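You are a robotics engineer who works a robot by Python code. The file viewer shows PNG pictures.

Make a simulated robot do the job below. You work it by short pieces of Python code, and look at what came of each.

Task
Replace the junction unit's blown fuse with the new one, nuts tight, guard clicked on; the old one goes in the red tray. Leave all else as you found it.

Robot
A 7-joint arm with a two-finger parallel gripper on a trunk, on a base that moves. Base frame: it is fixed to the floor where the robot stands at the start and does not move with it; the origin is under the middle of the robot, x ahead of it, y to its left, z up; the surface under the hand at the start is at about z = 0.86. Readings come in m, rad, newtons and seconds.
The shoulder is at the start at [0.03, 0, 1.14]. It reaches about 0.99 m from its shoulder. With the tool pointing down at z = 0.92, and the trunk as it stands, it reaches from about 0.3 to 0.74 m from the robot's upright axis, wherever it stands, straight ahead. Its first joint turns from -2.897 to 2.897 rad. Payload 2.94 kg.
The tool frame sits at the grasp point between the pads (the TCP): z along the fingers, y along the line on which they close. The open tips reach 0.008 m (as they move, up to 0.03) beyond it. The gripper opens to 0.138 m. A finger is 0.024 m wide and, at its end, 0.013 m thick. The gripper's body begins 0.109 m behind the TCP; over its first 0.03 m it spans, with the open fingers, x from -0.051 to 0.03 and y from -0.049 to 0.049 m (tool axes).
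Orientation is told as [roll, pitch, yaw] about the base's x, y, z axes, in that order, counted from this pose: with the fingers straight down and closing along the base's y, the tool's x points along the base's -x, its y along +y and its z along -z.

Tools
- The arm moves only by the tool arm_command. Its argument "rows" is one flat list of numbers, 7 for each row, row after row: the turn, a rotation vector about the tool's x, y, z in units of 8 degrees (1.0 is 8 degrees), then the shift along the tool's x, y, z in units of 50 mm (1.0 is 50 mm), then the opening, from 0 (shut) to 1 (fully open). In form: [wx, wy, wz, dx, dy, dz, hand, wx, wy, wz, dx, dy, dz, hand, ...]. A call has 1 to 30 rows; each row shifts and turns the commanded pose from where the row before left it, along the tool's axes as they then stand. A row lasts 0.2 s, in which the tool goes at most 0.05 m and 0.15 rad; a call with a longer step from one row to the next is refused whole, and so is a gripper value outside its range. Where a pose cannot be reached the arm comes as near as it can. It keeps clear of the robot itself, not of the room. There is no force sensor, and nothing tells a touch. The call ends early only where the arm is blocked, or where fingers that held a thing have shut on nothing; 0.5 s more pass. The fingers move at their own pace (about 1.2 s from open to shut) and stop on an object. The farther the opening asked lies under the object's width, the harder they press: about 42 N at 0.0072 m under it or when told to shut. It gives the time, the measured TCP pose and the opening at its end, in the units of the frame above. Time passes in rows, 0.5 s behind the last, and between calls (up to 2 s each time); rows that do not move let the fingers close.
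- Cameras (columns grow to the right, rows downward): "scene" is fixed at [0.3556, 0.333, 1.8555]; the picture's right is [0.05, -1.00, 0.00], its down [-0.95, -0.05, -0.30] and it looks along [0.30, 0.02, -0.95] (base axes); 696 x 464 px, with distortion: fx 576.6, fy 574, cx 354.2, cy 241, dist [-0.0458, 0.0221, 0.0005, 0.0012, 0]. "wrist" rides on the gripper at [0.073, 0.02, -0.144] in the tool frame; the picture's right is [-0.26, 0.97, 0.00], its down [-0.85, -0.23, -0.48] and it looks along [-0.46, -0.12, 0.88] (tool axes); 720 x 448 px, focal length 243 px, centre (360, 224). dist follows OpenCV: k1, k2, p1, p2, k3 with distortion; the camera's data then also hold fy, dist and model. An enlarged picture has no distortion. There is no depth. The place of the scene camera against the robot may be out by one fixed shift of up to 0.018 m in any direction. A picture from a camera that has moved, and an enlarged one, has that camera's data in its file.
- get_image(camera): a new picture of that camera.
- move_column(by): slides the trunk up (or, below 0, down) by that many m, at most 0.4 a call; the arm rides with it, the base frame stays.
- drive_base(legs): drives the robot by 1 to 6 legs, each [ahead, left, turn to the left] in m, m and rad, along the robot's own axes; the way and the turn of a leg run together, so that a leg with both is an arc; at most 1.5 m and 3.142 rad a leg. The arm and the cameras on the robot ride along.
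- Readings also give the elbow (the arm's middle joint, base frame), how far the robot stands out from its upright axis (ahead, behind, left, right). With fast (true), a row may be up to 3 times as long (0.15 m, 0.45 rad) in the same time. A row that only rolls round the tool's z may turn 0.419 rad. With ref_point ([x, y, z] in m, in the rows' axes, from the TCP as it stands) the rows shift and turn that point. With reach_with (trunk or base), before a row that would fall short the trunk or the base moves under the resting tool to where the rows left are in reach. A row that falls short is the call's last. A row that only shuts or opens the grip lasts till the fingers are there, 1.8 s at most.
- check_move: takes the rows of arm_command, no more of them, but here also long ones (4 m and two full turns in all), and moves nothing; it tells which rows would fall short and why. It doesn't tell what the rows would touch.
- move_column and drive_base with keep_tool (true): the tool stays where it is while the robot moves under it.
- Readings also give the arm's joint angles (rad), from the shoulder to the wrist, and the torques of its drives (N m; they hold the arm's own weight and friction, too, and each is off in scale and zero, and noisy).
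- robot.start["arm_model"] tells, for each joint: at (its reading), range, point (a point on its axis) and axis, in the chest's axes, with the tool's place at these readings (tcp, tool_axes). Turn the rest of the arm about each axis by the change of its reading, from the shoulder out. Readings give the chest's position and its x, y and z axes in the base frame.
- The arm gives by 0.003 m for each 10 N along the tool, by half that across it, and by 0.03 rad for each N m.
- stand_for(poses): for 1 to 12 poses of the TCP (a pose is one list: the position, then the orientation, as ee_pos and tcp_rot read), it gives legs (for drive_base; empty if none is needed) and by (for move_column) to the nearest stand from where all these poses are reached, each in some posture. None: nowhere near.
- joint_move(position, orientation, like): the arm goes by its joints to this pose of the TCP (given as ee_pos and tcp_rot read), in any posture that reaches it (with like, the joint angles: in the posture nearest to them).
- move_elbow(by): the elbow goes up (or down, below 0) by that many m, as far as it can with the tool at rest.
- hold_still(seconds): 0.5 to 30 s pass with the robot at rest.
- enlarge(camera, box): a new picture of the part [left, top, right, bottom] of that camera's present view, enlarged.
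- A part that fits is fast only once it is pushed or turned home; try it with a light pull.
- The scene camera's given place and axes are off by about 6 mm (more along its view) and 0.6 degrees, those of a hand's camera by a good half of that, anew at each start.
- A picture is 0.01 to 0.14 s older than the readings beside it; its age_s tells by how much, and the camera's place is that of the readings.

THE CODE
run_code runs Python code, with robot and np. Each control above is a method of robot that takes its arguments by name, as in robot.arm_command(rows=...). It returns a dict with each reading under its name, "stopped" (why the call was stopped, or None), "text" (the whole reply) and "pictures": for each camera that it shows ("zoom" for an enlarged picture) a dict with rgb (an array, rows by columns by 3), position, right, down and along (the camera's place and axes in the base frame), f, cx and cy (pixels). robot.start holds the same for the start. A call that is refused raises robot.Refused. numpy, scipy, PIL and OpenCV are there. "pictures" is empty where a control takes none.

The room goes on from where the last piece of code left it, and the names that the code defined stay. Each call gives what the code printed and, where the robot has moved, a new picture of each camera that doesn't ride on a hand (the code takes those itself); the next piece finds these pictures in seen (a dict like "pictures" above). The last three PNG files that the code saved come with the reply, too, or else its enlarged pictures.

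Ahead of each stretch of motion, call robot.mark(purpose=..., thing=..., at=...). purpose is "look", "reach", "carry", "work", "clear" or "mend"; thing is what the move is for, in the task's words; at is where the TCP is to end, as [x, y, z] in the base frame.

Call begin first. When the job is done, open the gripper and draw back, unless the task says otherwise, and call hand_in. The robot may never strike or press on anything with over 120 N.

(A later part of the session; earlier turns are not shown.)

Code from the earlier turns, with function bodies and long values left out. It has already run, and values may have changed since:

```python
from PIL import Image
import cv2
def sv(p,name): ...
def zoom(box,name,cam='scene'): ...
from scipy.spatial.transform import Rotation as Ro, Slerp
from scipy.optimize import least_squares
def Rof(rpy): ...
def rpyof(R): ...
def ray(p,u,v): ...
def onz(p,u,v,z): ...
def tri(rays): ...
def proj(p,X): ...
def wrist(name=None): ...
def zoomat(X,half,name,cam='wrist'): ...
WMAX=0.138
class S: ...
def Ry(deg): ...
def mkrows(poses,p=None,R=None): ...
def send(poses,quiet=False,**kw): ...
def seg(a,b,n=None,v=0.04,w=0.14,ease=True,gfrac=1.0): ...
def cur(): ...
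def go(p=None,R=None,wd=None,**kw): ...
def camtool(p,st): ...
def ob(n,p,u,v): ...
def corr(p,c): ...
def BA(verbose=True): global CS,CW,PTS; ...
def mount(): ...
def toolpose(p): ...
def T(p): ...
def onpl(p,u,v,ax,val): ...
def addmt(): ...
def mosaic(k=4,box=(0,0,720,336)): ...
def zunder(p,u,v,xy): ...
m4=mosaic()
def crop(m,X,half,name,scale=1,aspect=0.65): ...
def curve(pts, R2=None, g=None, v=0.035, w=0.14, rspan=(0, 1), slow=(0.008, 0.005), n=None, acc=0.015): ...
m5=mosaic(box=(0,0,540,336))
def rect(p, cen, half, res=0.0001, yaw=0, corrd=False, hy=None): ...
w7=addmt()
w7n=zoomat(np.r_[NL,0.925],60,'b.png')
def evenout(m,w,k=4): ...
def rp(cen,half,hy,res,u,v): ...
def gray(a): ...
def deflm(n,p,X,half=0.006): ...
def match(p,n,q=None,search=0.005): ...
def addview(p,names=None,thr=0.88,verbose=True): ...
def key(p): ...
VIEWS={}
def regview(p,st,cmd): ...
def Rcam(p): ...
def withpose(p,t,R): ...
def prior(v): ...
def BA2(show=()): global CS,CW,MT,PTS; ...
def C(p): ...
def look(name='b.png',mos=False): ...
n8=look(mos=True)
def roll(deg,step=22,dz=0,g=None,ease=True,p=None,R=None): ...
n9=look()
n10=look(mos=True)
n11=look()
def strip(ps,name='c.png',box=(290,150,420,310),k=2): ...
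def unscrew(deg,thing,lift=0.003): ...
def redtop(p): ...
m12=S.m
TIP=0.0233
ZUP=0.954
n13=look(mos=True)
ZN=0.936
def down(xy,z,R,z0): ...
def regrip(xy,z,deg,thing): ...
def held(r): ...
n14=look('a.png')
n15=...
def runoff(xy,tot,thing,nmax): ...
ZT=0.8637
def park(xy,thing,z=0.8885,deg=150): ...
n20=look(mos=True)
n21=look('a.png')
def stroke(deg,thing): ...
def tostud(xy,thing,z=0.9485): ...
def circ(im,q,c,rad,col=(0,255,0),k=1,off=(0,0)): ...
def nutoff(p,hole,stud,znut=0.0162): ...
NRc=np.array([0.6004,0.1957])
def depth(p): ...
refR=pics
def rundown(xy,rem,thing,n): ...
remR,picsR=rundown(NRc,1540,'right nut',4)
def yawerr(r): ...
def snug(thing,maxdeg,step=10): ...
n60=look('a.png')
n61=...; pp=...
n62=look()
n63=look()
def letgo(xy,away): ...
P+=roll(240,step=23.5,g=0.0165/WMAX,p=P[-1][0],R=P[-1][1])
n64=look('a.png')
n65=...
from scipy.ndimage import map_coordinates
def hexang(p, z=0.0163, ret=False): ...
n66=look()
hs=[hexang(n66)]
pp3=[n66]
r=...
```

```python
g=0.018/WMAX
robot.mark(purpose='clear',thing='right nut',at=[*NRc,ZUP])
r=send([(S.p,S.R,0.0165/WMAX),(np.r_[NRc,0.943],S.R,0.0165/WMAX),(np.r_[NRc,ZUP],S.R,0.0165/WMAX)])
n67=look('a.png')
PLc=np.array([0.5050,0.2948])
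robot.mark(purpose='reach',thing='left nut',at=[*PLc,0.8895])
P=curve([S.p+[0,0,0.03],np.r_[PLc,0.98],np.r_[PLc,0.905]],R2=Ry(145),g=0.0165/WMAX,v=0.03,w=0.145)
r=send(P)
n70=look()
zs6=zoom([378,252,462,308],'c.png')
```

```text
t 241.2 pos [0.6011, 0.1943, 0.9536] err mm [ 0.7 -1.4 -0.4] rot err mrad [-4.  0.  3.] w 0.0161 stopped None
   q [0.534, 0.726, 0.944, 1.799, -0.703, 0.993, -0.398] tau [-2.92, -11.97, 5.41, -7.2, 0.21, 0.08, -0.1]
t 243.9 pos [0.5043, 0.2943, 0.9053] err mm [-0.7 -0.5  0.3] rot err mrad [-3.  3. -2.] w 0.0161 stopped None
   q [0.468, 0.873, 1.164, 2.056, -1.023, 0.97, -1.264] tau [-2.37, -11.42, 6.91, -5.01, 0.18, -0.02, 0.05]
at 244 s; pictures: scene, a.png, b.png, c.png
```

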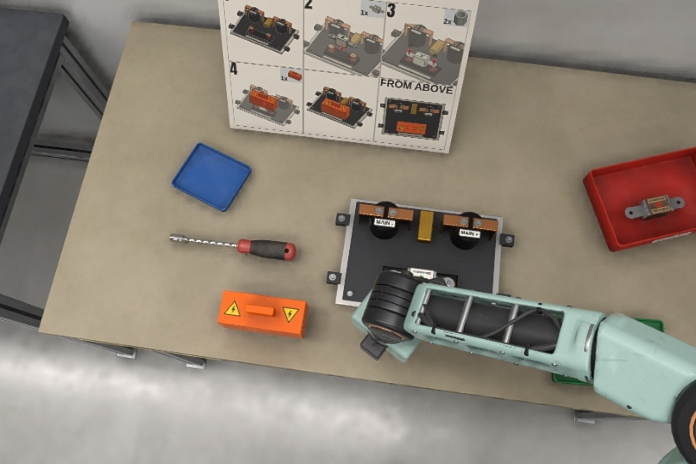

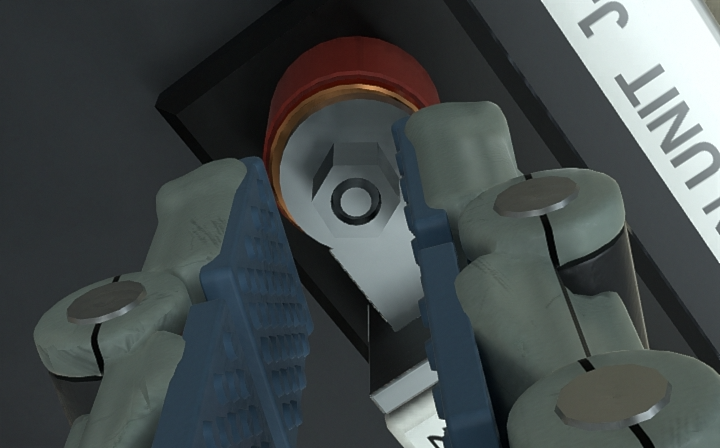

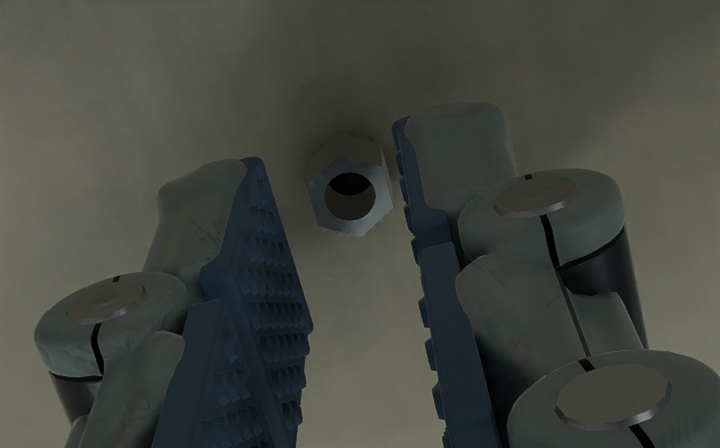

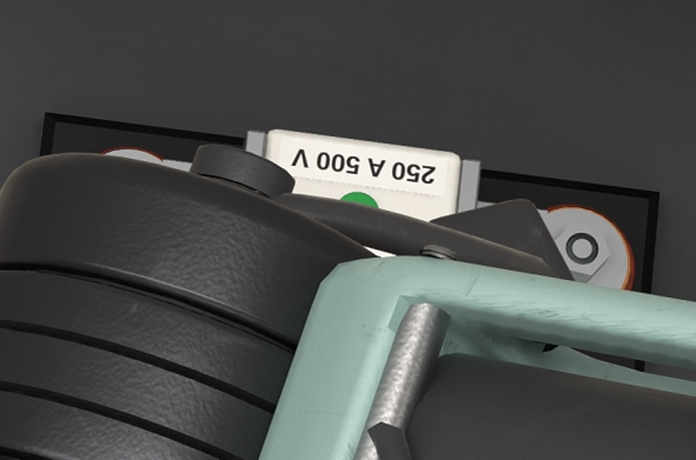

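```python
zt=prior(VIEWS[key(n70)])[0][2]
e=onz(T(n70),350,196.5,zt-0.8722); print(zt,e)
xy=(S.p+S.R@np.r_[e[:2],0]*0.8)[:2]
robot.mark(purpose='reach',thing='left nut',at=[*xy,0.8892])
GO=0.0165/WMAX
r=send(down(xy,0.8892,S.R,0.905)); n71=look('c.png'); GO=0.0145/WMAX
NLc=np.array([0.6085,0.2873])
if held(r):
    P=curve([S.p+[0,0,0.09],np.r_[NLc,1.0],np.r_[NLc,0.949]],R2=Ry(220),w=0.145,v=0.025,rspan=(0.03,0.95),slow=(0.005,0.003))
    ck=robot.check_move(rows=mkrows(P))['text']; print(ck)
    if 'every row' in ck:
        robot.mark(purpose='carry',thing='left nut',at=[*NLc,0.941])
        r=send(P); print(r['elbow']); n72=look(mos=True)
```

```text
0.9052577180573764 [ 0.0006 -0.      0.0331]
t 245.5 pos [0.5043, 0.294, 0.8894] err mm [-1.1 -0.5  0.2] rot err mrad [-3.  3. -2.] w 0.0103 stopped None
   q [0.447, 0.895, 1.124, 2.058, -1.056, 0.942, -1.246] tau [-2.71, -11.44, 6.84, -5.16, 0.21, 0.01, -0.05]
every row is in reach
t 248.1 pos [0.608, 0.2871, 0.95] err mm [-0.5 -0.2  1. ] rot err mrad [-1.  2. -4.] w 0.0103 stopped None
   q [0.489, 1.115, 1.356, 1.684, -1.127, 1.33, -2.742] tau [-2.66, -14.0, 9.11, -4.83, 0.1, 0.0, -0.02]
[0.4224, -0.0015, 1.29]
[('M-a', 0.98, (-0.9, -0.4)), ('M-b', 0.99, (-0.9, -0.4)), ('M+a', 0.98, (-0.9, -0.4)), ('M+b', 0.94, (-0.9, -0.3)), ('G2', 0.99, (-0.9, -0.2))]
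at 248 s; pictures: scene, c.png, b.png
```

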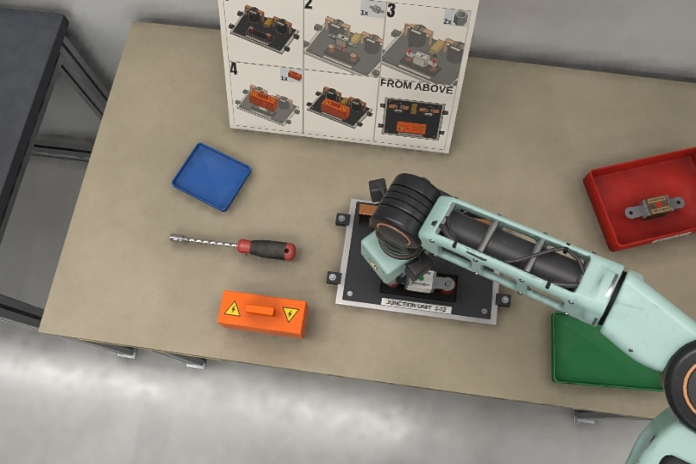

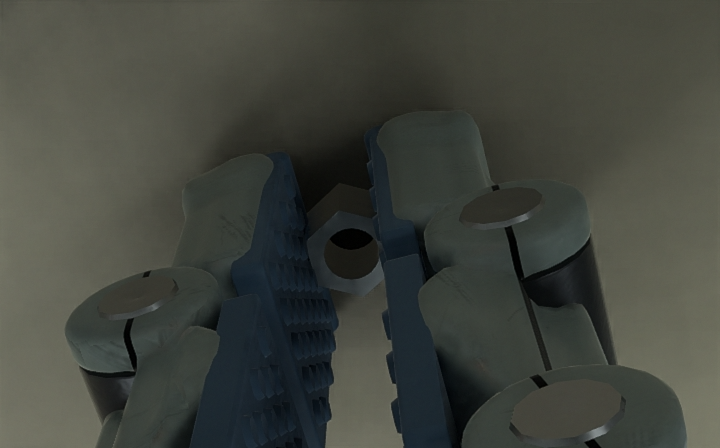

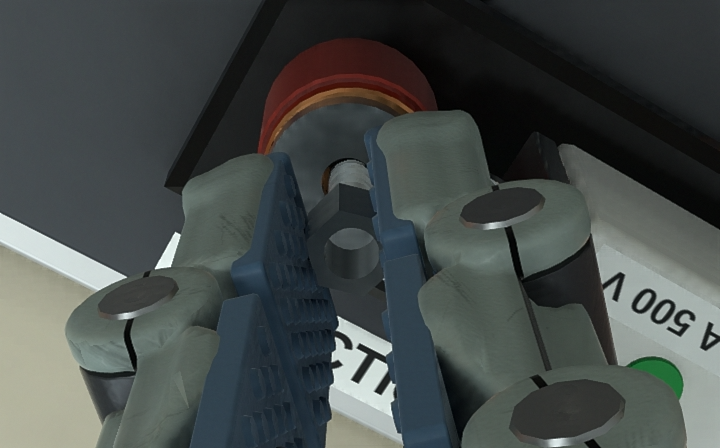

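```python
BA2(show=('NL0',))
e=nutoff(n72,(352,253.5),PTS['NL0'],znut=0.017)
```

```text
CW [-0.2  5.8  2.  -1.9  1.  -5.8] [0.3 1.6 2.9 1.2 1.1 1.3] cam in tool [ 0.0671  0.0177 -0.1438] 
CS [  2.9 -12.9   6.8   0.9 -10.2   2.8] rms mm 0.10415323525850828
 view 11 [0.602  0.1958 0.9533] yaw -125 fit-cmd [ 1.64  0.31 -0.72] [ 2.8  5.4 -3.7]
 view 12 [0.6048 0.2421 0.9634] yaw 85 fit-cmd [ 0.34  0.71 -1.65] [0.3 5.  0.7]
 view 13 [0.6056 0.2421 0.9261] yaw 85 fit-cmd [ 0.85  0.61 -0.85] [ 1.6  4.8 -0.5]
 view 14 [0.6047 0.2422 0.9476] yaw 85 fit-cmd [-0.1   0.66  0.55] [-0.3  5.3  0.8]
 view 15 [ 0.506  -0.0809  0.9381] yaw 88 fit-cmd [ 0.12  0.2  -1.87] [ 0.   0.9 -0.8]
 view 16 [0.6065 0.242  0.944 ] yaw 85 fit-cmd [ 1.73  0.54 -0.98] [ 0.8  3.  -2.6]
 view 17 [0.601  0.1951 0.9479] yaw 175 fit-cmd [ 0.61 -0.36 -0.62] [-1.   2.2 -2. ]
 view 18 [0.609  0.2872 0.9502] yaw -140 fit-cmd [ 0.46 -0.09  1.17] [-1.1  1.6 -2.9]
NL0 [0.609  0.2871 0.9196] [0.2 0.2 3.4]
nut in tool [-0.0004  0.      0.017 ] nut bottom - stud top mm [-0.4366 -0.2346  5.0732]
at 248 s; pictures: a.png
```

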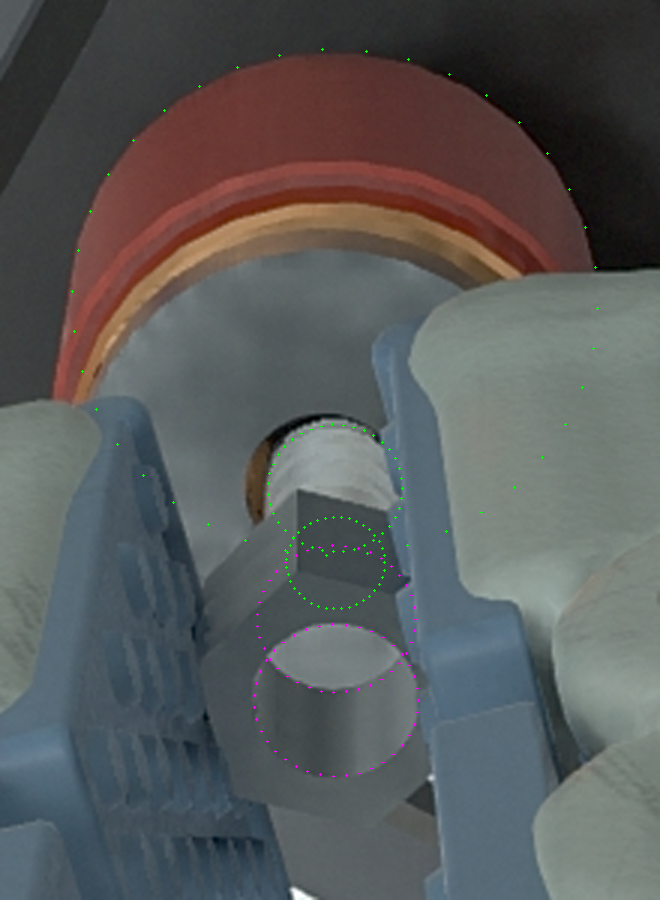

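```python
NLc=np.array([0.6087,0.2874])
r=send([(np.r_[NLc,z],S.R,0) for z in (0.946,0.9435,0.9415,0.940,0.9387)])
n73=look('a.png'); d=depth(n73); print(toolpose(n73)[0],d)
if abs(d[0]-26)<1.2 and held(r):
    robot.mark(purpose='work',thing='left nut',at=[*NLc,0.939])
    p0=S.p-[0,0,0.0005]
    r=send([(p0,S.R,0)]+roll(-345,step=20,p=p0)); n74=look(None)
    r=send([(np.r_[NLc,0.9438],S.R,0)]); n75=look()
    print(depth(n74),depth(n75)); strip([n73,n74,n75,refR[3]],box=(290,150,420,320))
```

```text
t 249.2 pos [0.6087, 0.2866, 0.941] err mm [ 0.  -0.8  2.3] rot err mrad [-2. -1.  2.] w 0.0103 stopped None
   q [0.485, 1.124, 1.34, 1.689, -1.141, 1.312, -2.742] tau [-3.39, -10.85, 6.2, -3.53, 0.17, -0.24, -0.02]
[0.6102 0.2881 0.9411] (26.1, 252, 278)
t 253.6 pos [0.609, 0.2859, 0.9403] err mm [ 0.3 -1.5  2.1] rot err mrad [4. 2. 3.] w 0.0103 stopped None
   q [-0.18, 0.611, 0.195, 1.689, -0.143, 0.855, 2.618] tau [-2.9, -13.19, -0.07, -6.91, -0.02, -0.03, -0.04]
t 254.0 pos [0.609, 0.2859, 0.9404] err mm [ 0.3 -1.5 -3.4] rot err mrad [1. 4. 4.] w 0.0103 stopped None
   q [-0.18, 0.609, 0.195, 1.691, -0.141, 0.857, 2.616] tau [-2.86, -17.33, 0.97, -9.49, 0.15, 0.28, -0.13]
(22.9, 255, 278) (22.9, 255, 278)
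at 254 s; pictures: scene, a.png, b.png, c.png
```

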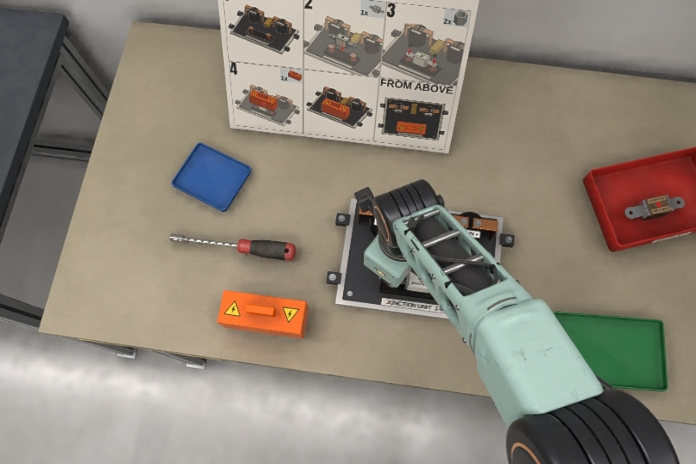

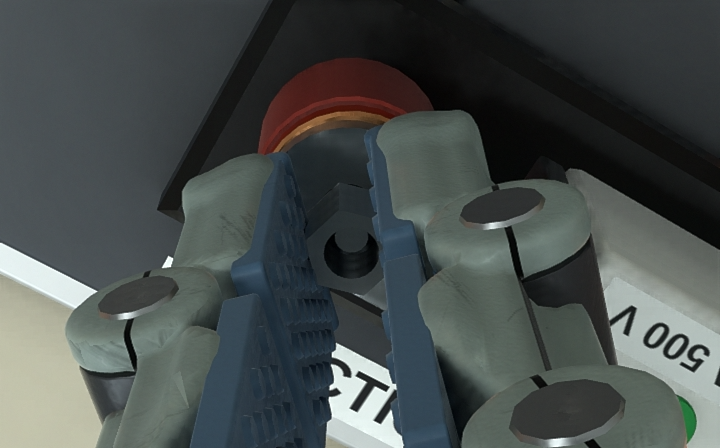

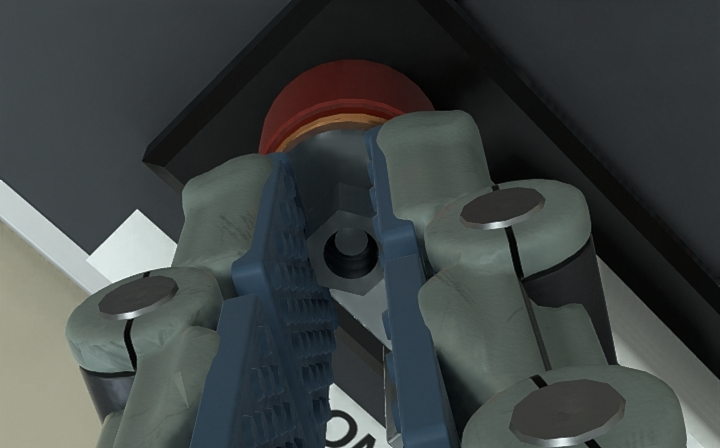

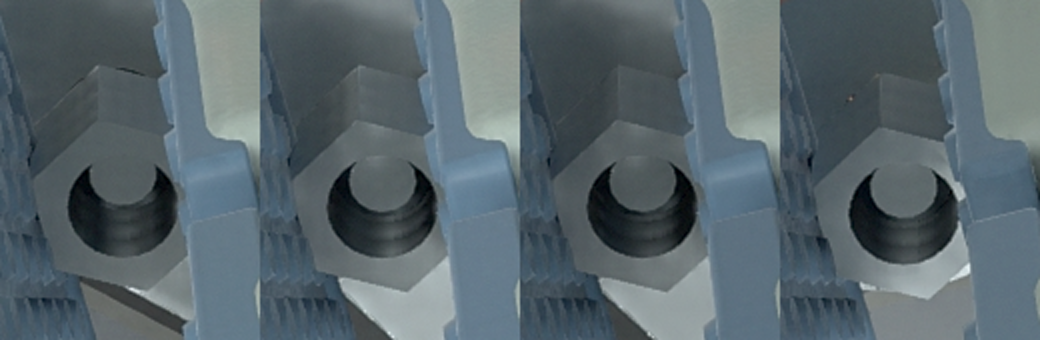

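```python
NLc=np.array([0.6085,0.2874]); ZN=0.9352
remL,picsL=rundown(NLc,1455,'left nut',4)
```

```text
t 259.6 pos [0.6076, 0.2879, 0.9395] err mm [-0.9  0.5 -0.2] rot err mrad [-3. -1. -2.] w 0.0103 stopped None
   q [0.456, 1.035, 1.237, 1.696, -1.049, 1.222, -1.993] tau [-3.06, -14.19, 8.36, -5.67, 0.18, -0.14, 0.03]
t 262.9 pos [0.6071, 0.2863, 0.9375] err mm [-1.4 -1.1 -2.2] rot err mrad [-2.  1. -8.] w 0.0103 stopped None
   q [-0.197, 0.611, 0.176, 1.695, -0.136, 0.85, 2.625] tau [-4.08, -15.64, 2.11, -8.82, 0.78, -0.32, -0.05]
rem 1155 seen 1178 (20.1, 256, 276) elbow [0.348, 0.1728, 1.4149]
t 268.1 pos [0.6087, 0.2874, 0.9381] err mm [ 0.2  0.  -0.8] rot err mrad [ 1. -0.  1.] w 0.0103 stopped None
   q [0.456, 1.037, 1.237, 1.691, -1.045, 1.223, -2.0] tau [-3.67, -13.18, 9.37, -5.57, 0.39, -0.44, -0.11]
t 271.7 pos [0.6088, 0.2872, 0.9366] err mm [ 0.3 -0.2 -2.3] rot err mrad [-0.  1.  1.] w 0.0103 stopped None
   q [-0.209, 0.611, 0.161, 1.693, -0.124, 0.85, 2.608] tau [-2.54, -15.26, 0.69, -8.93, 0.24, 0.04, -0.04]
rem 855 seen 873 (17.3, 262, 279) elbow [0.3481, 0.1753, 1.4186]
t 276.9 pos [0.609, 0.287, 0.9371] err mm [ 0.5 -0.4 -1. ] rot err mrad [ 3. -3.  4.] w 0.0103 stopped None
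   q [0.456, 1.026, 1.227, 1.696, -1.035, 1.21, -2.011] tau [-2.14, -13.22, 7.37, -5.86, 0.03, 0.5, -0.07]
t 280.1 pos [0.609, 0.2872, 0.9362] err mm [ 0.5 -0.2 -1.9] rot err mrad [ 3. -1. -3.] w 0.0103 stopped None
   q [-0.208, 0.611, 0.159, 1.693, -0.117, 0.846, 2.602] tau [-2.02, -15.87, -1.21, -8.3, -0.28, 0.23, -0.04]
rem 555 seen 567 (14.5, 264, 279) elbow [0.3479, 0.1736, 1.417]
t 285.8 pos [0.6089, 0.2871, 0.9362] err mm [ 0.4 -0.3 -1. ] rot err mrad [-1.  0. -1.] w 0.0103 stopped None
   q [0.452, 1.037, 1.232, 1.693, -1.047, 1.22, -1.998] tau [-2.99, -12.61, 7.22, -5.42, 0.03, 0.02, -0.05]
t 289.1 pos [0.6093, 0.2864, 0.9369] err mm [ 0.8 -1.  -0.3] rot err mrad [ 2. -1. -7.] w 0.0103 stopped None
   q [-0.206, 0.613, 0.162, 1.693, -0.12, 0.845, 2.611] tau [-2.7, -14.82, -0.12, -8.12, 0.06, -0.19, -0.03]
rem 255 seen 251 (11.6, 266, 278) elbow [0.3475, 0.17, 1.4142]
at 289 s; pictures: scene, b.png, c.png
```

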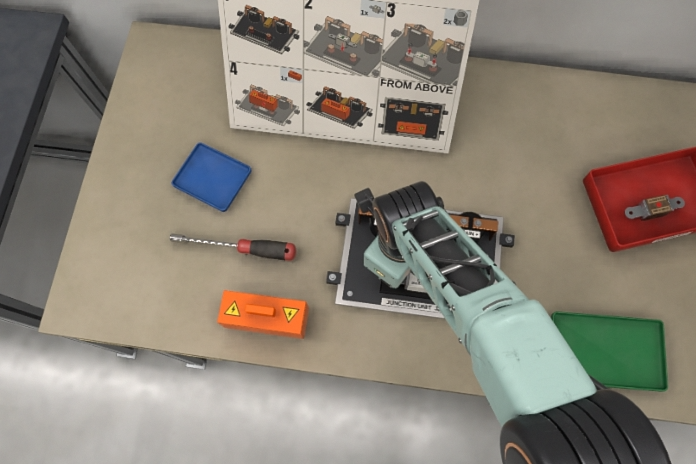

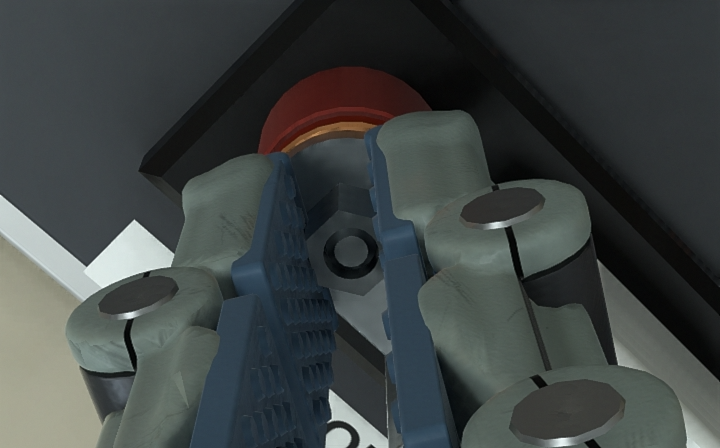

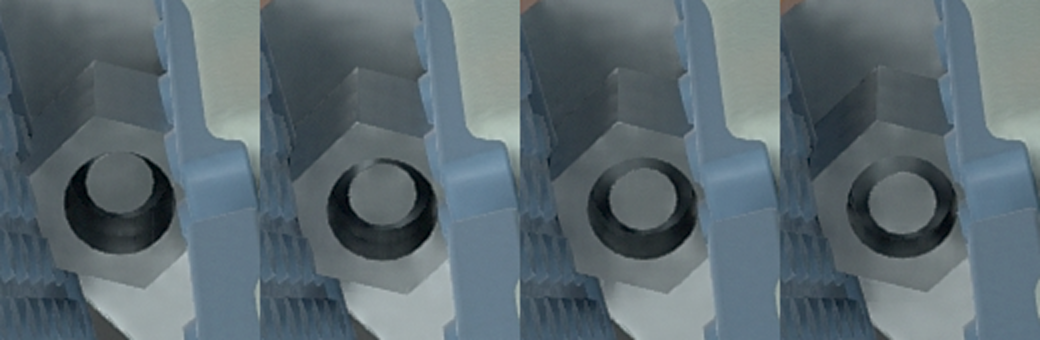

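```python
r=regrip(NLc,0.9360,300,'left nut'); n80=look('a.png')
if held(r):
    robot.mark(purpose='work',thing='left nut',at=list(S.p))
    P=roll(-255,step=23.5); P+=roll(-43,step=7.5,ease=False,p=P[-1][0],R=P[-1][1])
    r=send(P); n81=look(); print(hexang(n80),hexang(n81),depth(n81))
    strip([n8,n66,n80,n81],box=(290,160,420,320),k=2.4)
```

```text
t 294.3 pos [0.6092, 0.2872, 0.9361] err mm [ 0.7 -0.2  0.1] rot err mrad [-1. -4.  1.] w 0.0103 stopped None
   q [0.449, 1.025, 1.216, 1.695, -1.035, 1.203, -2.007] tau [-3.04, -14.09, 7.49, -5.27, 0.08, 0.0, -0.05]
t 298.3 pos [0.6095, 0.2868, 0.9345] err mm [ 1.  -0.6 -1.5] rot err mrad [-2.  5. 10.] w 0.0108 stopped None
   q [-0.213, 0.616, 0.154, 1.689, -0.119, 0.85, 2.56] tau [-2.96, -14.39, 0.09, -8.36, 0.22, 0.03, 0.26]
0.75 7.5 (8.8, 272, 281)
at 298 s; pictures: scene, a.png, b.png, c.png
```

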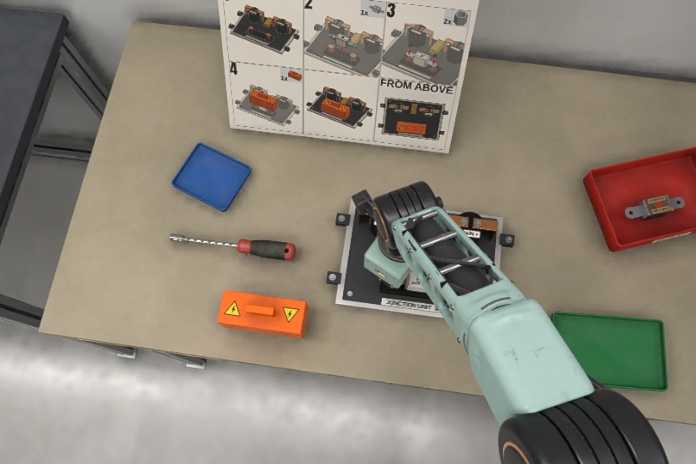

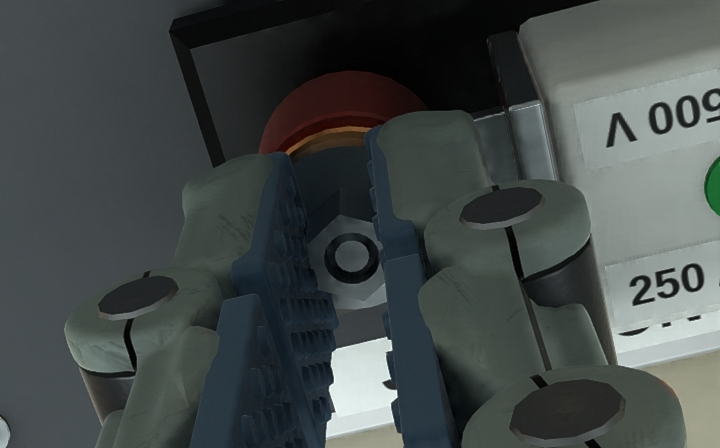

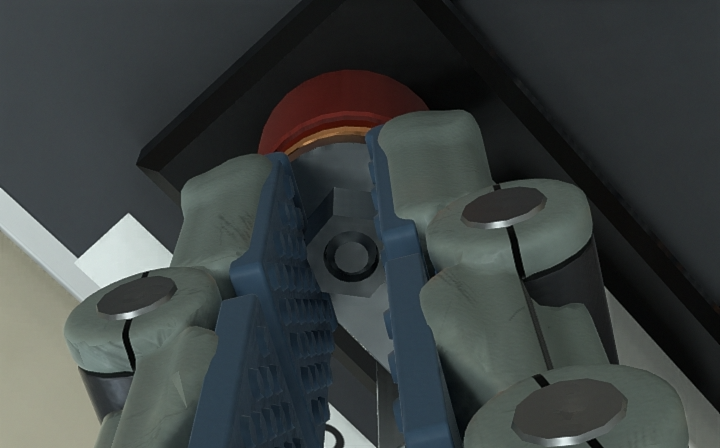

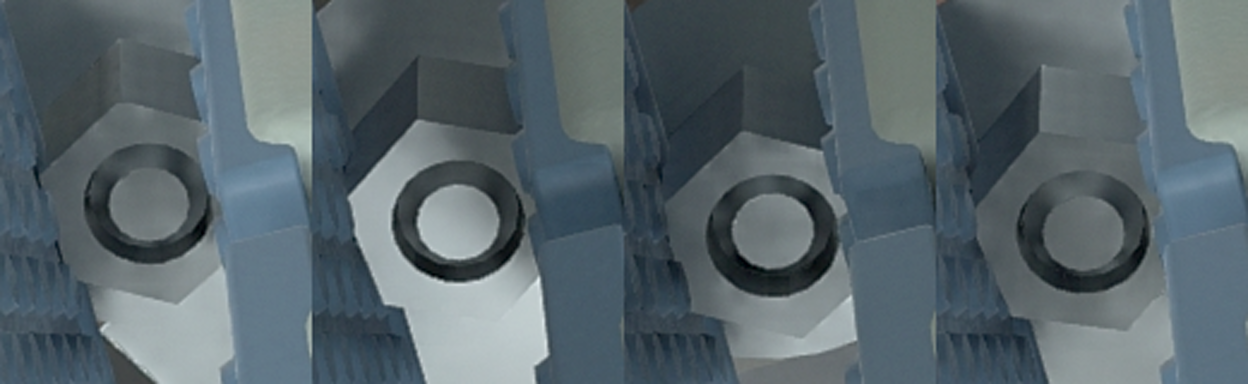

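```python
def fitdepth(p,z=0.0163):
    q=T(p); g=cv2.GaussianBlur(gray(p['rgb']),(0,0),0.7)
    a=np.linspace(0,2*np.pi,72,endpoint=False)
    def samp(x,y,r,aa=a):
        uv=proj(q,np.c_[x+r*np.cos(aa),y+r*np.sin(aa),0*aa+z]); return map_coordinates(g,[uv[:,1],uv[:,0]],order=1)
    def coarse(r,sg,xs,ys): return max((np.mean(np.tanh(sg*(samp(x,y,r+0.00015)-samp(x,y,r-0.00015))/12)),x,y) for x in xs for y in ys)[1:]
    def fine(x,y,r,sg):
        for it in range(2):
            dr=np.arange(-0.0003,0.000301,0.00002); Pm=np.array([samp(x,y,r+d) for d in dr]); D=np.clip(sg*np.gradient(Pm,axis=0),0,None)
            st=D.sum(0); W=np.clip(D-0.5*D.max(0),0,None); rr=r+(W*dr[:,None]).sum(0)/(W.sum(0)+1e-9); ok=st>10
            s=least_squares(lambda c:(rr[ok]-c[0]*np.cos(a[ok])-c[1]*np.sin(a[ok])-c[2])/2e-5,[0,0,r],x_scale=1e-4,loss='soft_l1')
            x+=s.x[0];y+=s.x[1];r=s.x[2]
        return x,y,r,ok.sum()
    x,y=coarse(0.0033,1,np.arange(-0.002,0.002,0.0001),np.arange(-0.0015,0.0015,0.0001)); b=fine(x,y,0.0033,1)
    x,y=coarse(0.0021,-1,b[0]+np.arange(-0.0003,0.0013,0.00005),b[1]+np.arange(-0.0002,0.0004,0.00005)); s=fine(x,y,0.0021,-1)
    v=(q['position'][:2]-np.array(b[:2]))/(z-q['position'][2]); d=np.array(s[:2])-b[:2]
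    return round(d@v/(v@v)*1000,3),round(np.cross(v,d)/np.linalg.norm(v)*1000,3),round(b[2]*1000,3),round(s[2]*1000,3),b[3],s[3]
import warnings; warnings.filterwarnings('ignore')
for tag,L in (('as found',[('w7n',w7n,0,.0522),('n8',n8,0,.0203),('n9',n9,24,.0203),('n10',n10,300,.0203),('n11',n11,330,.0203),('n13',n13,330,.0327),('n14',n14,330,.0163),('n15',n15,600,.0163),('n20',n20,0,.0337),('n21',n21,0,.0163),('r600',refR[0],600,.0163)]),
              ('refit',[('R600',picsR[2],600,.0163),('R300',picsR[3],300,.0163),('n60',n60,300,.0163),('n61',n61,30,.0163),('pp2',pp[2],0,.0163),('n63',n63,-22.5,.0163),('n64',n64,-22.5,.0163),('n66',n66,-36,.0163),('n67',n67,-36,.0337),('L555',picsL[2],555,.0163),('L255',picsL[3],255,.0163),('n80',n80,255,.0163),('n81',n81,-35,.0163)])):
    o=[]
    for n,p,deg,z in L:
        f=fitdepth(p,z); o.append(f[0]*360-deg); print(tag,n,deg,[float(x) for x in f],'offset deg',round(o[-1]))
    print('median',np.median(o),'mean',np.mean(o))
```

```text
as found w7n 0 [-0.052, 0.005, 3.304, 2.031, 72.0, 72.0] offset deg -19
as found n8 0 [-0.058, 0.021, 3.313, 2.029, 72.0, 72.0] offset deg -21
as found n9 24 [-0.009, 0.025, 3.309, 2.032, 72.0, 72.0] offset deg -27
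as found n10 300 [0.763, 0.012, 3.315, 2.026, 72.0, 72.0] offset deg -25
as found n11 330 [0.845, 0.005, 3.321, 2.019, 70.0, 72.0] offset deg -26
as found n13 330 [0.864, 0.003, 3.305, 2.03, 72.0, 72.0] offset deg -19
as found n14 330 [0.858, 0.012, 3.318, 2.023, 72.0, 72.0] offset deg -21
as found n15 600 [1.611, 0.004, 3.317, 2.021, 69.0, 72.0] offset deg -20
as found n20 0 [-0.054, 0.0, 3.312, 2.021, 72.0, 69.0] offset deg -19
as found n21 0 [-0.053, 0.008, 3.314, 2.03, 69.0, 72.0] offset deg -19
as found r600 600 [1.578, 0.03, 3.309, 2.011, 69.0, 72.0] offset deg -32
median -20.880000000000003 mean -22.592727272727267
refit R600 600 [1.607, 0.011, 3.328, 2.016, 71.0, 67.0] offset deg -21
refit R300 300 [0.785, 0.01, 3.317, 2.023, 59.0, 64.0] offset deg -17
refit n60 300 [0.764, 0.018, 3.303, 2.014, 68.0, 72.0] offset deg -25
refit n61 30 [0.044, 0.012, 3.302, 2.015, 72.0, 72.0] offset deg -14
refit pp2 0 [-0.072, 0.008, 3.31, 2.013, 63.0, 63.0] offset deg -26
refit n63 -22.5 [-0.065, 0.01, 3.305, 2.02, 68.0, 63.0] offset deg -1
refit n64 -22.5 [-0.067, 0.007, 3.29, 2.05, 72.0, 72.0] offset deg -2
refit n66 -36 [-0.105, -0.004, 3.305, 2.037, 72.0, 72.0] offset deg -2
refit n67 -36 [-0.117, -0.013, 3.295, 2.02, 72.0, 72.0] offset deg -6
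refit L555 555 [1.454, 0.014, 3.312, 2.0, 67.0, 72.0] offset deg -32
refit L255 255 [0.628, 0.016, 3.318, 2.01, 64.0, 72.0] offset deg -29
refit n80 255 [0.653, 0.01, 3.322, 2.038, 72.0, 72.0] offset deg -20
refit n81 -35 [-0.143, 0.016, 3.33, 2.032, 66.0, 66.0] offset deg -16
median -17.399999999999977 mean -16.249230769230767
at 298 s; pictures: none, as the robot has not moved
```

```python
zd2=zoom([172,203,304,291],None)
DC=np.array([0.661,0.573,0.878])
im1=rect(zd2,DC,0.13,res=0.00025,yaw=-4.6,hy=0.03)
im2=rect(m5,DC,0.13,res=0.00025,yaw=-4.6,hy=0.03)
im3=rect(m4,DC,0.13,res=0.00025,yaw=-4.6,hy=0.03)
im4=rect(m12,DC,0.13,res=0.00025,yaw=-4.6,hy=0.03)
Image.fromarray(np.vstack([im1,im2,im3,im4])).save('a.png')
```

```text
Traceback (most recent call last):
  File "code67", line 2, in <module>
    zd2=zoom([172,203,304,291],None)
  File "code2", line 3, in zoom
    r=robot.enlarge(camera=cam,box=box); p=r['pictures']['zoom']; sv(p,name); return p
                                                                  ~~^^^^^^^^
  File "code1", line 8, in sv
    Image.fromarray(p['rgb']).save(name)
    ~~~~~~~~~~~~~~~~~~~~~~~~~~~~~~^^^^^^
ValueError: unknown file extension:
at 298 s; pictures: 471_zoom.png
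```

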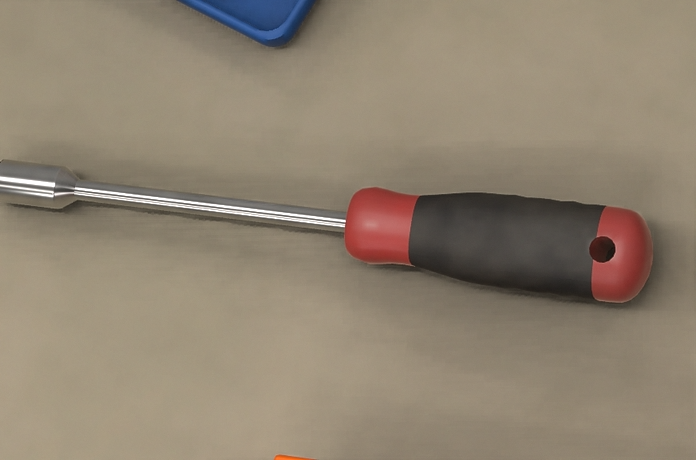

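```python
def zoom(box,name,cam='scene'):
    p=robot.enlarge(camera=cam,box=box)['pictures']['zoom']
    if name: sv(p,name)
    return p
zd2=zoom([164,200,302,292],None)
DC=np.array([0.661,0.573,0.878])
ims=[rect(p,DC,0.13,res=0.00025,yaw=-4.6,hy=0.03) for p in (zd2,m5,m4,m12)]
Image.fromarray(np.vstack(ims)).save('a.png')
```

```text
at 298 s; pictures: a.png
```

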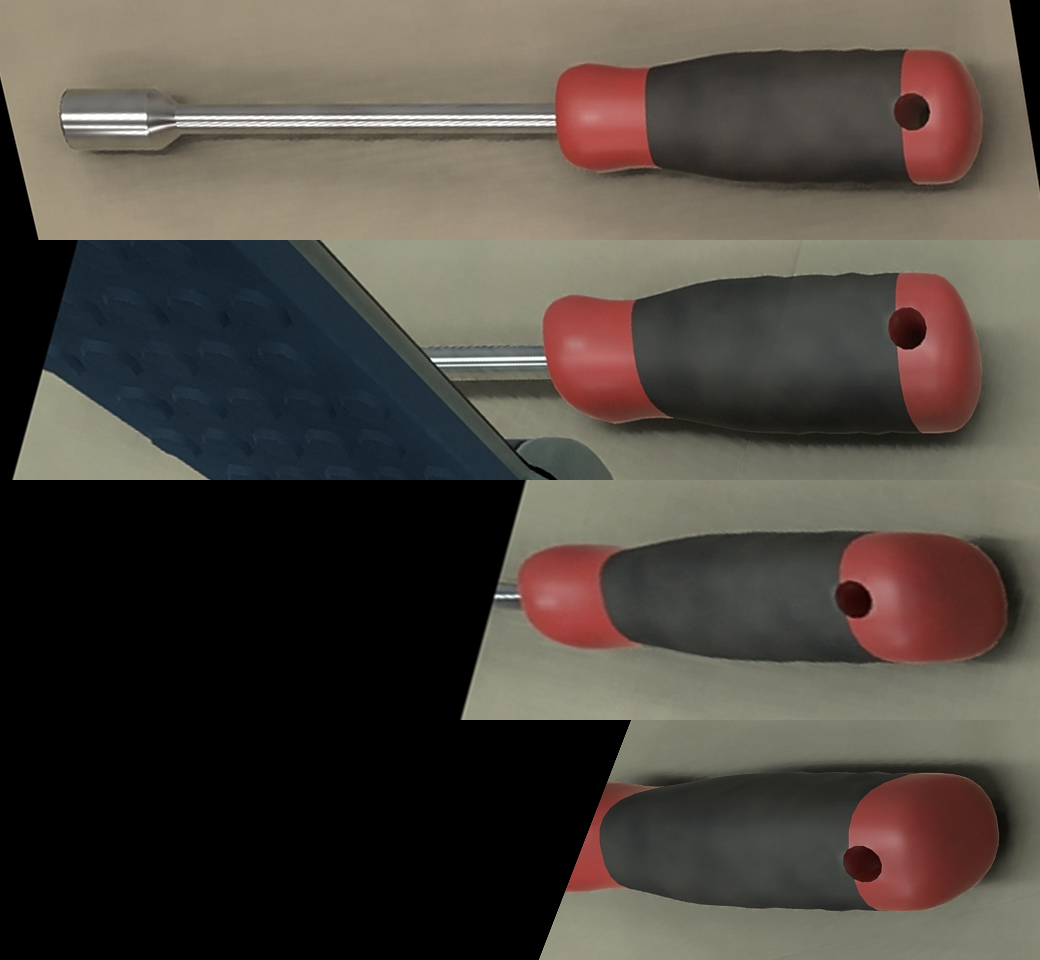

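```python
def rr(p,u,v,cen=DC,half=0.13,hy=0.03,res=0.00025,yaw=-4.6):
    U=u*res-half; V=v*res-hy; c,s=np.cos(np.radians(yaw)),np.sin(np.radians(yaw))
    X=np.array([cen[0]-V*c+U*s,cen[1]-U*c-V*s,cen[2]]); o=C(p)['position']; return o,(X-o)/np.linalg.norm(X-o)
print('hole',tri([rr(zd2,912,111),rr(m5,907,328-240),rr(m4,853,599-480),rr(m12,862,863-720)]))
print('neck',tri([rr(zd2,556,118),rr(m5,546,362-240)]))
def planeof(p,a,b):
    o,d1=rr(p,*a); _,d2=rr(p,*b); n=np.cross(d1,d2); return o,n/np.linalg.norm(n)
o1,n1=planeof(zd2,(62,119.5),(556,118.3))
for u,v in ((432,363.5),(545,362)):
    o,d=rr(m5,u,v-240); print('shank',o+d*((o1-o)@n1)/(d@n1))
for u,z in ((62,0.8717),(62,0.875),(556,0.877),(983,0.879)):
    o,d=rr(zd2,u,119.5-(u-62)*0.0027); print(o+d*(z-o[2])/d[2])
AL=np.radians(60)
def Ruse(psi):
    h=np.array([np.cos(np.radians(psi)),np.sin(np.radians(psi)),0]); up=np.array([0,0,1.])
    z=h*np.sin(AL)-up*np.cos(AL); x=h*np.cos(AL)+up*np.sin(AL); return np.c_[x,np.cross(z,x),z]
DT=np.array([-np.sin(AL),0,np.cos(AL)]); print(Ruse(85)@DT)
TIPT=np.array([0,0,0.014])+0.185*DT
for nm in ('NL0','NR0'):
    for psi in (150,120,90,60,30,0,-30):
        R=Ruse(psi); p=PTS[nm]-[0,0,0.008]-R@TIPT
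        print(nm,psi,p,robot.stand_for(poses=[[*p,*rpyof(R)]])['text'].replace('\n',' '))
```

```text
hole (array([0.6505, 0.473 , 0.8945]), [0.00027355419931866516, 0.00037105310854146026, 0.0001287147875718295, 0.0002877714480164551])
neck (array([0.6592, 0.5643, 0.8804]), [0.0012074530599473687, 0.0012074530599473728])
shank [0.6643 0.5976 0.8744]
shank [0.6618 0.5684 0.8753]
[0.6722 0.6894 0.8717]
[0.6712 0.6882 0.875 ]
[0.661  0.5642 0.877 ]
[0.6522 0.4574 0.879 ]
[ 0.  0. -1.]
NL0 150 [0.6195 0.2811 1.1036] legs: [[0.15, 0.0, 0.0]] by: 0.0
NL0 120 [0.6151 0.2766 1.1036] legs: [[0.075, 0.0, 0.0]] by: 0.0
NL0 90 [0.609  0.275  1.1036] legs: [] by: 0.0
NL0 60 [0.603  0.2766 1.1036] legs: [] by: 0.0
NL0 30 [0.5985 0.2811 1.1036] legs: [] by: 0.0
NL0 0 [0.5969 0.2871 1.1036] legs: [] by: 0.0
NL0 -30 [0.5985 0.2932 1.1036] legs: [] by: 0.0
NR0 150 [0.6115 0.1897 1.1042] legs: [[0.15, 0.0, 0.0]] by: 0.0
NR0 120 [0.6071 0.1852 1.1042] legs: [[0.075, 0.0, 0.0]] by: 0.0
NR0 90 [0.601  0.1836 1.1042] legs: [] by: 0.0
NR0 60 [0.595  0.1852 1.1042] legs: [] by: 0.0
NR0 30 [0.5905 0.1897 1.1042] legs: [] by: 0.0
NR0 0 [0.5889 0.1957 1.1042] legs: [] by: -0.1
NR0 -30 [0.5905 0.2018 1.1042] legs: [] by: 0.0
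at 298 s; pictures: scene
```

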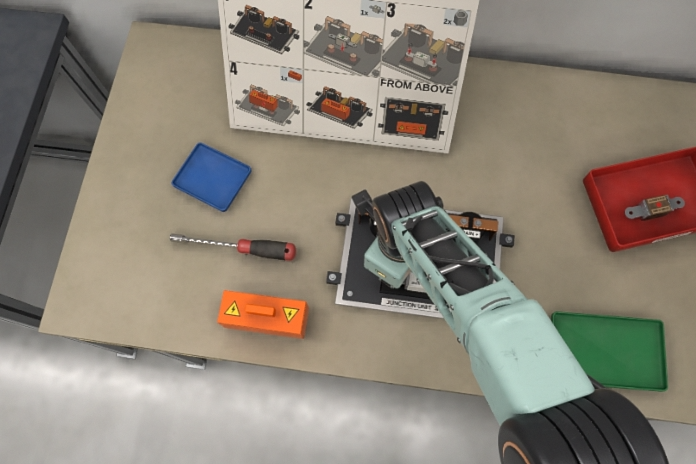

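```python
DTIP=np.array([0.6722,0.6894,0.8717]); DEND=np.array([0.6521,0.4572,0.8797]); DAX=(DTIP-DEND)/np.linalg.norm(DTIP-DEND)
def setal(a):
    global AL,DT,RP,PP,TIPT,GP
    AL=np.radians(a); DT=np.array([-np.sin(AL),0,np.cos(AL)])
    y=np.cross([0,0,1.],DAX); y/=np.linalg.norm(y); n=np.cross(DAX,y)   # n ~ up
    z=DAX*np.cos(AL)-n*np.sin(AL); x=-DAX*np.sin(AL)-n*np.cos(AL); RP=np.c_[x,np.cross(z,x),z]
    G=DEND+DAX*0.05
    corner=RP@np.array([0.012,0,TIP])
    # grip point on the pad's centre line so that the lowest pad corner is 3 mm over the table
    gz=(G[2]-(ZT+0.003)+corner[2])/z[2]
    GP=np.array([0,0,gz]); PP=G-RP@GP; TIPT=RP.T@(DTIP-PP)
def Ruse(psi):
    h=np.array([np.cos(np.radians(psi)),np.sin(np.radians(psi)),0]); up=np.array([0,0,1.])
    z=h*np.sin(AL)-up*np.cos(AL); x=h*np.cos(AL)+up*np.sin(AL); return np.c_[x,np.cross(z,x),z]
setal(60); print(RP,RP@DT,DAX,GP,PP,TIPT,rpyof(RP),np.degrees(Ro.from_matrix(RP.T@Ruse(85)).as_rotvec()))
```

```text
[[-0.0761 -0.9963  0.0405]
 [-0.8794  0.0862  0.4682]
 [-0.47    0.     -0.8827]] [ 0.0862  0.9957 -0.0343] [ 0.0862  0.9957 -0.0343] [0.     0.     0.0169] [0.6557 0.4991 0.8929] [-0.1587 -0.      0.1085] [-0.     -0.4893  1.4844] [  49.5528    0.0574 -173.0055]
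at 298 s; pictures: none, as the robot has not moved
```

```python
def usepose(stud,psi,h): R=Ruse(psi); return (np.r_[stud[:2],0.9195+h]-R@TIPT,R,0)
def chk(poses): return robot.check_move(rows=mkrows(poses))['text']
for a in (45,50,60):
    setal(a)
    pre=[(S.p+[0,0,0.06],S.R,0.3),(np.array([0.63,0.38,1.0]),Ry(-20),0.3),(PP+[0,0,0.05],RP,0.3),(PP,RP,0.3),(PP+[0,0,0.1],RP,0)]
    for nm in ('NL0','NR0'):
        for p0 in (60,):
            psis=list(range(p0,-91,-15))
            try: print(a,nm,psis,chk(pre+[usepose(PTS[nm],p0,0.03)]+[usepose(PTS[nm],s,-0.008) for s in psis]))
            except robot.Refused as e: print(e)
```

```text
45 NL0 [60, 45, 30, 15, 0, -15, -30, -45, -60, -75, -90] would fall short: row 7 (row 7: joint 7 at its end (1 is at the shoulder); short by 0.032 m and 0.0 rad; another posture of the arm reaches the last pose; with reach_with the robot looks for a place from which the rows are in reach)
45 NR0 [60, 45, 30, 15, 0, -15, -30, -45, -60, -75, -90] would fall short: row 6, 7, 8 (row 6: joint 3, 7 at its end (1 is at the shoulder); short by 0.016 m and 0.122 rad; another posture of the arm reaches the last pose; with reach_with the robot looks for a place from which the rows are in reach)
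50 NL0 [60, 45, 30, 15, 0, -15, -30, -45, -60, -75, -90] would fall short: row 7 (row 7: joint 7 at its end (1 is at the shoulder); short by 0.032 m and 0.017 rad; another posture of the arm reaches the last pose; with reach_with the robot looks for a place from which the rows are in reach)
50 NR0 [60, 45, 30, 15, 0, -15, -30, -45, -60, -75, -90] would fall short: row 6, 7, 8 (row 6: joint 3, 7 at its end (1 is at the shoulder); short by 0.018 m and 0.14 rad; another posture of the arm reaches the last pose; with reach_with the robot looks for a place from which the rows are in reach)
60 NL0 [60, 45, 30, 15, 0, -15, -30, -45, -60, -75, -90] would fall short: row 6, 7 (row 6: joint 7 at its end (1 is at the shoulder); short by 0.005 m and 0.052 rad; another posture of the arm reaches the last pose; with reach_with the robot looks for a place from which the rows are in reach)
60 NR0 [60, 45, 30, 15, 0, -15, -30, -45, -60, -75, -90] would fall short: row 6, 7, 8, 10, 11, 12, 13 (row 6: joint 2, 7 at its end (1 is at the shoulder); short by 0.023 m and 0.192 rad; another posture of the arm reaches the last pose; with reach_with the robot looks for a place from which the rows are in reach)
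at 298 s; pictures: scene
```

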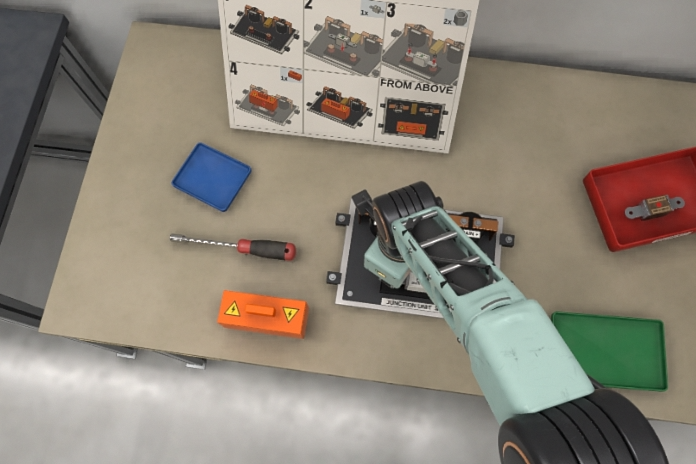

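```python
for a in (45,50,55):
    setal(a)
    pre=[(S.p+[0,0,0.06],S.R,0.3),(np.array([0.63,0.38,1.0]),Ry(-20),0.3),(PP+[0,0,0.05],RP,0.3),(PP,RP,0.3),(PP+[0,0,0.1],RP,0)]
    for nm in ('NL0','NR0'):
        psis=list(range(10,-161,-15))
        print(a,nm,chk(pre+[usepose(PTS[nm],10,0.03)]+[usepose(PTS[nm],s,-0.008) for s in psis]))
print(dict(zip(range(7,30),psis)))
setal(50); print(GP,PP,TIPT)
q=T(w7); print([proj(q,GP+DT*s) for s in (-0.05,0,0.057,0.16,0.183)])
```

```text
45 NL0 would fall short: row 16, 17, 18 (row 16: joint 6 at its end (1 is at the shoulder); short by 0.003 m and 0.244 rad; no clear posture reaches the last pose from here; it does with the base 0.2 m ahead and 0.0 to the left; it does with the tool turned by [0.227, -0.471, 0.0] rad about the base axes; with reach_with the robot looks for a place from which the rows are in reach)
45 NR0 would fall short: row 17, 18 (row 17: joint 6 at its end (1 is at the shoulder); short by 0.003 m and 0.175 rad; no clear posture reaches the last pose from here; it does with the base 0.1 m ahead and 0.0 to the left; it does with the tool turned by [-0.332, -0.157, 0.367] rad about the base axes; with reach_with the robot looks for a place from which the rows are in reach)
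50 NL0 would fall short: row 16, 17, 18 (row 16: joint 6 at its end (1 is at the shoulder); short by 0.005 m and 0.297 rad; no clear posture reaches the last pose from here; it does with the base 0.2 m ahead and 0.0 to the left; it does with the tool turned by [0.227, -0.471, 0.0] rad about the base axes; with reach_with the robot looks for a place from which the rows are in reach)
50 NR0 would fall short: row 17, 18 (row 17: joint 6 at its end (1 is at the shoulder); short by 0.004 m and 0.262 rad; no clear posture reaches the last pose from here; it does with the base 0.2 m ahead and 0.0 to the left; it does with the tool turned by [0.227, -0.471, 0.0] rad about the base axes; with reach_with the robot looks for a place from which the rows are in reach)
55 NL0 would fall short: row 15, 16, 17, 18 (row 15: joint 6 at its end (1 is at the shoulder); short by 0.002 m and 0.105 rad; no clear posture reaches the last pose from here; it does with the base 0.2 m ahead and 0.0 to the left; with reach_with the robot looks for a place from which the rows are in reach)
55 NR0 would fall short: row 16, 17, 18 (row 16: joint 6 at its end (1 is at the shoulder); short by 0.002 m and 0.105 rad; no clear posture reaches the last pose from here; it does with the base 0.2 m ahead and 0.0 to the left; it does with the tool turned by [0.227, -0.471, 0.0] rad about the base axes; with reach_with the robot looks for a place from which the rows are in reach)
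{7: 10, 8: -5, 9: -20, 10: -35, 11: -50, 12: -65, 13: -80, 14: -95, 15: -110, 16: -125, 17: -140, 18: -155}
[0.     0.     0.0184] [0.6554 0.4957 0.8924] [-0.1403 -0.      0.1361]
[array([342.155 , 160.9013]), array([360.493 , 201.1807]), array([372.3886, 227.3095]), array([384.0934, 253.0191]), array([385.8272, 256.8274])]
at 298 s; pictures: scene
```

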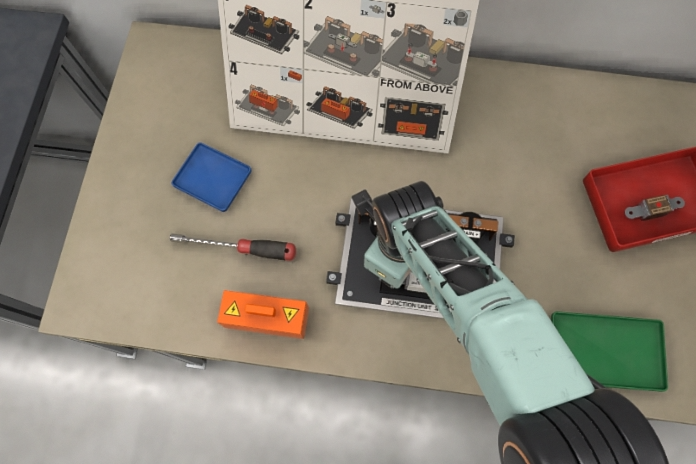

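```python
robot.mark(purpose='clear',thing='left nut',at=[*NLc,ZUP])
g=0.015/WMAX
r=send([(S.p,S.R,g),(np.r_[NLc,0.943],S.R,g),(np.r_[NLc,0.957],S.R,g)])
n82=look(None); Image.fromarray(rect(n82,PTS['NL0'],0.018,res=0.00006)).save('c.png'); print(fitdepth(n82,0.037))
y0=np.degrees(rpyof(S.R)[2]); e=rpyof(RP); print(y0,e)
pre=PP+[0,0,0.035]
P=curve([S.p+[0,0,0.06],[0.645,0.45,1.03],pre+[0,0,0.04],pre],g=0.05/WMAX,v=0.012,n=28)
ts=np.linspace(0,1,29)[1:]; ts=np.clip(ts*28/26.5,0,1)
P=[(p,Rof([0,e[1]*np.clip((t-0.3)/0.7,0,1),np.radians(y0)+(e[2]-np.radians(y0))*t]),g if i>1 else 0.015/WMAX) for i,((p,_,g),t) in enumerate(zip(P,ts))]
rows=np.array(mkrows(P)).reshape(-1,7); print(np.linalg.norm(rows[:,:3],axis=1).max()*np.radians(8))
print('lowest camera z',min((p+R@[0.08,0.02,-0.144])[2] for p,R,_ in P))
ck=chk(P); print(ck)
if 'every row' in ck:
    robot.mark(purpose='reach',thing='nut driver',at=list(PP))
    r=send(P); d0=wrist('a.png'); regview(d0,S.last,(S.p.copy(),S.R.copy())); d0z=zoom([250,120,490,270],None,'wrist')
    Image.fromarray(np.vstack([rect(p,DC,0.13,res=0.00025,yaw=-4.6,hy=0.03) for p in (zd2,d0z)])).save('b.png')
```

```text
t 299.5 pos [0.6085, 0.2875, 0.9556] err mm [ 0.   0.1 -1.4] rot err mrad [-2.  2. -1.] w 0.0154 stopped None
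   q [-0.215, 0.581, 0.152, 1.677, -0.108, 0.895, 2.562] tau [-2.61, -14.73, 0.58, -8.12, 0.24, 0.1, -0.1]
(np.float64(-0.113), np.float64(-0.002), np.float64(3.297), np.float64(2.027), np.int64(72), np.int64(72))
-122.99999999999993 [ 0.     -0.6638  1.4844]
0.14161520915679135
lowest camera z 0.9915759785750988
every row is in reach
t 305.5 pos [0.6561, 0.4954, 0.927] err mm [ 0.7 -0.3 -0.4] rot err mrad [0. 2. 1.] w 0.0498 stopped None
   q [0.307, 1.243, 1.199, 1.518, -0.803, 0.653, -0.641] tau [-2.6, -15.53, 9.66, -4.64, 0.49, -0.64, -0.02]
at 306 s; pictures: scene, c.png, a.png, b.png
```

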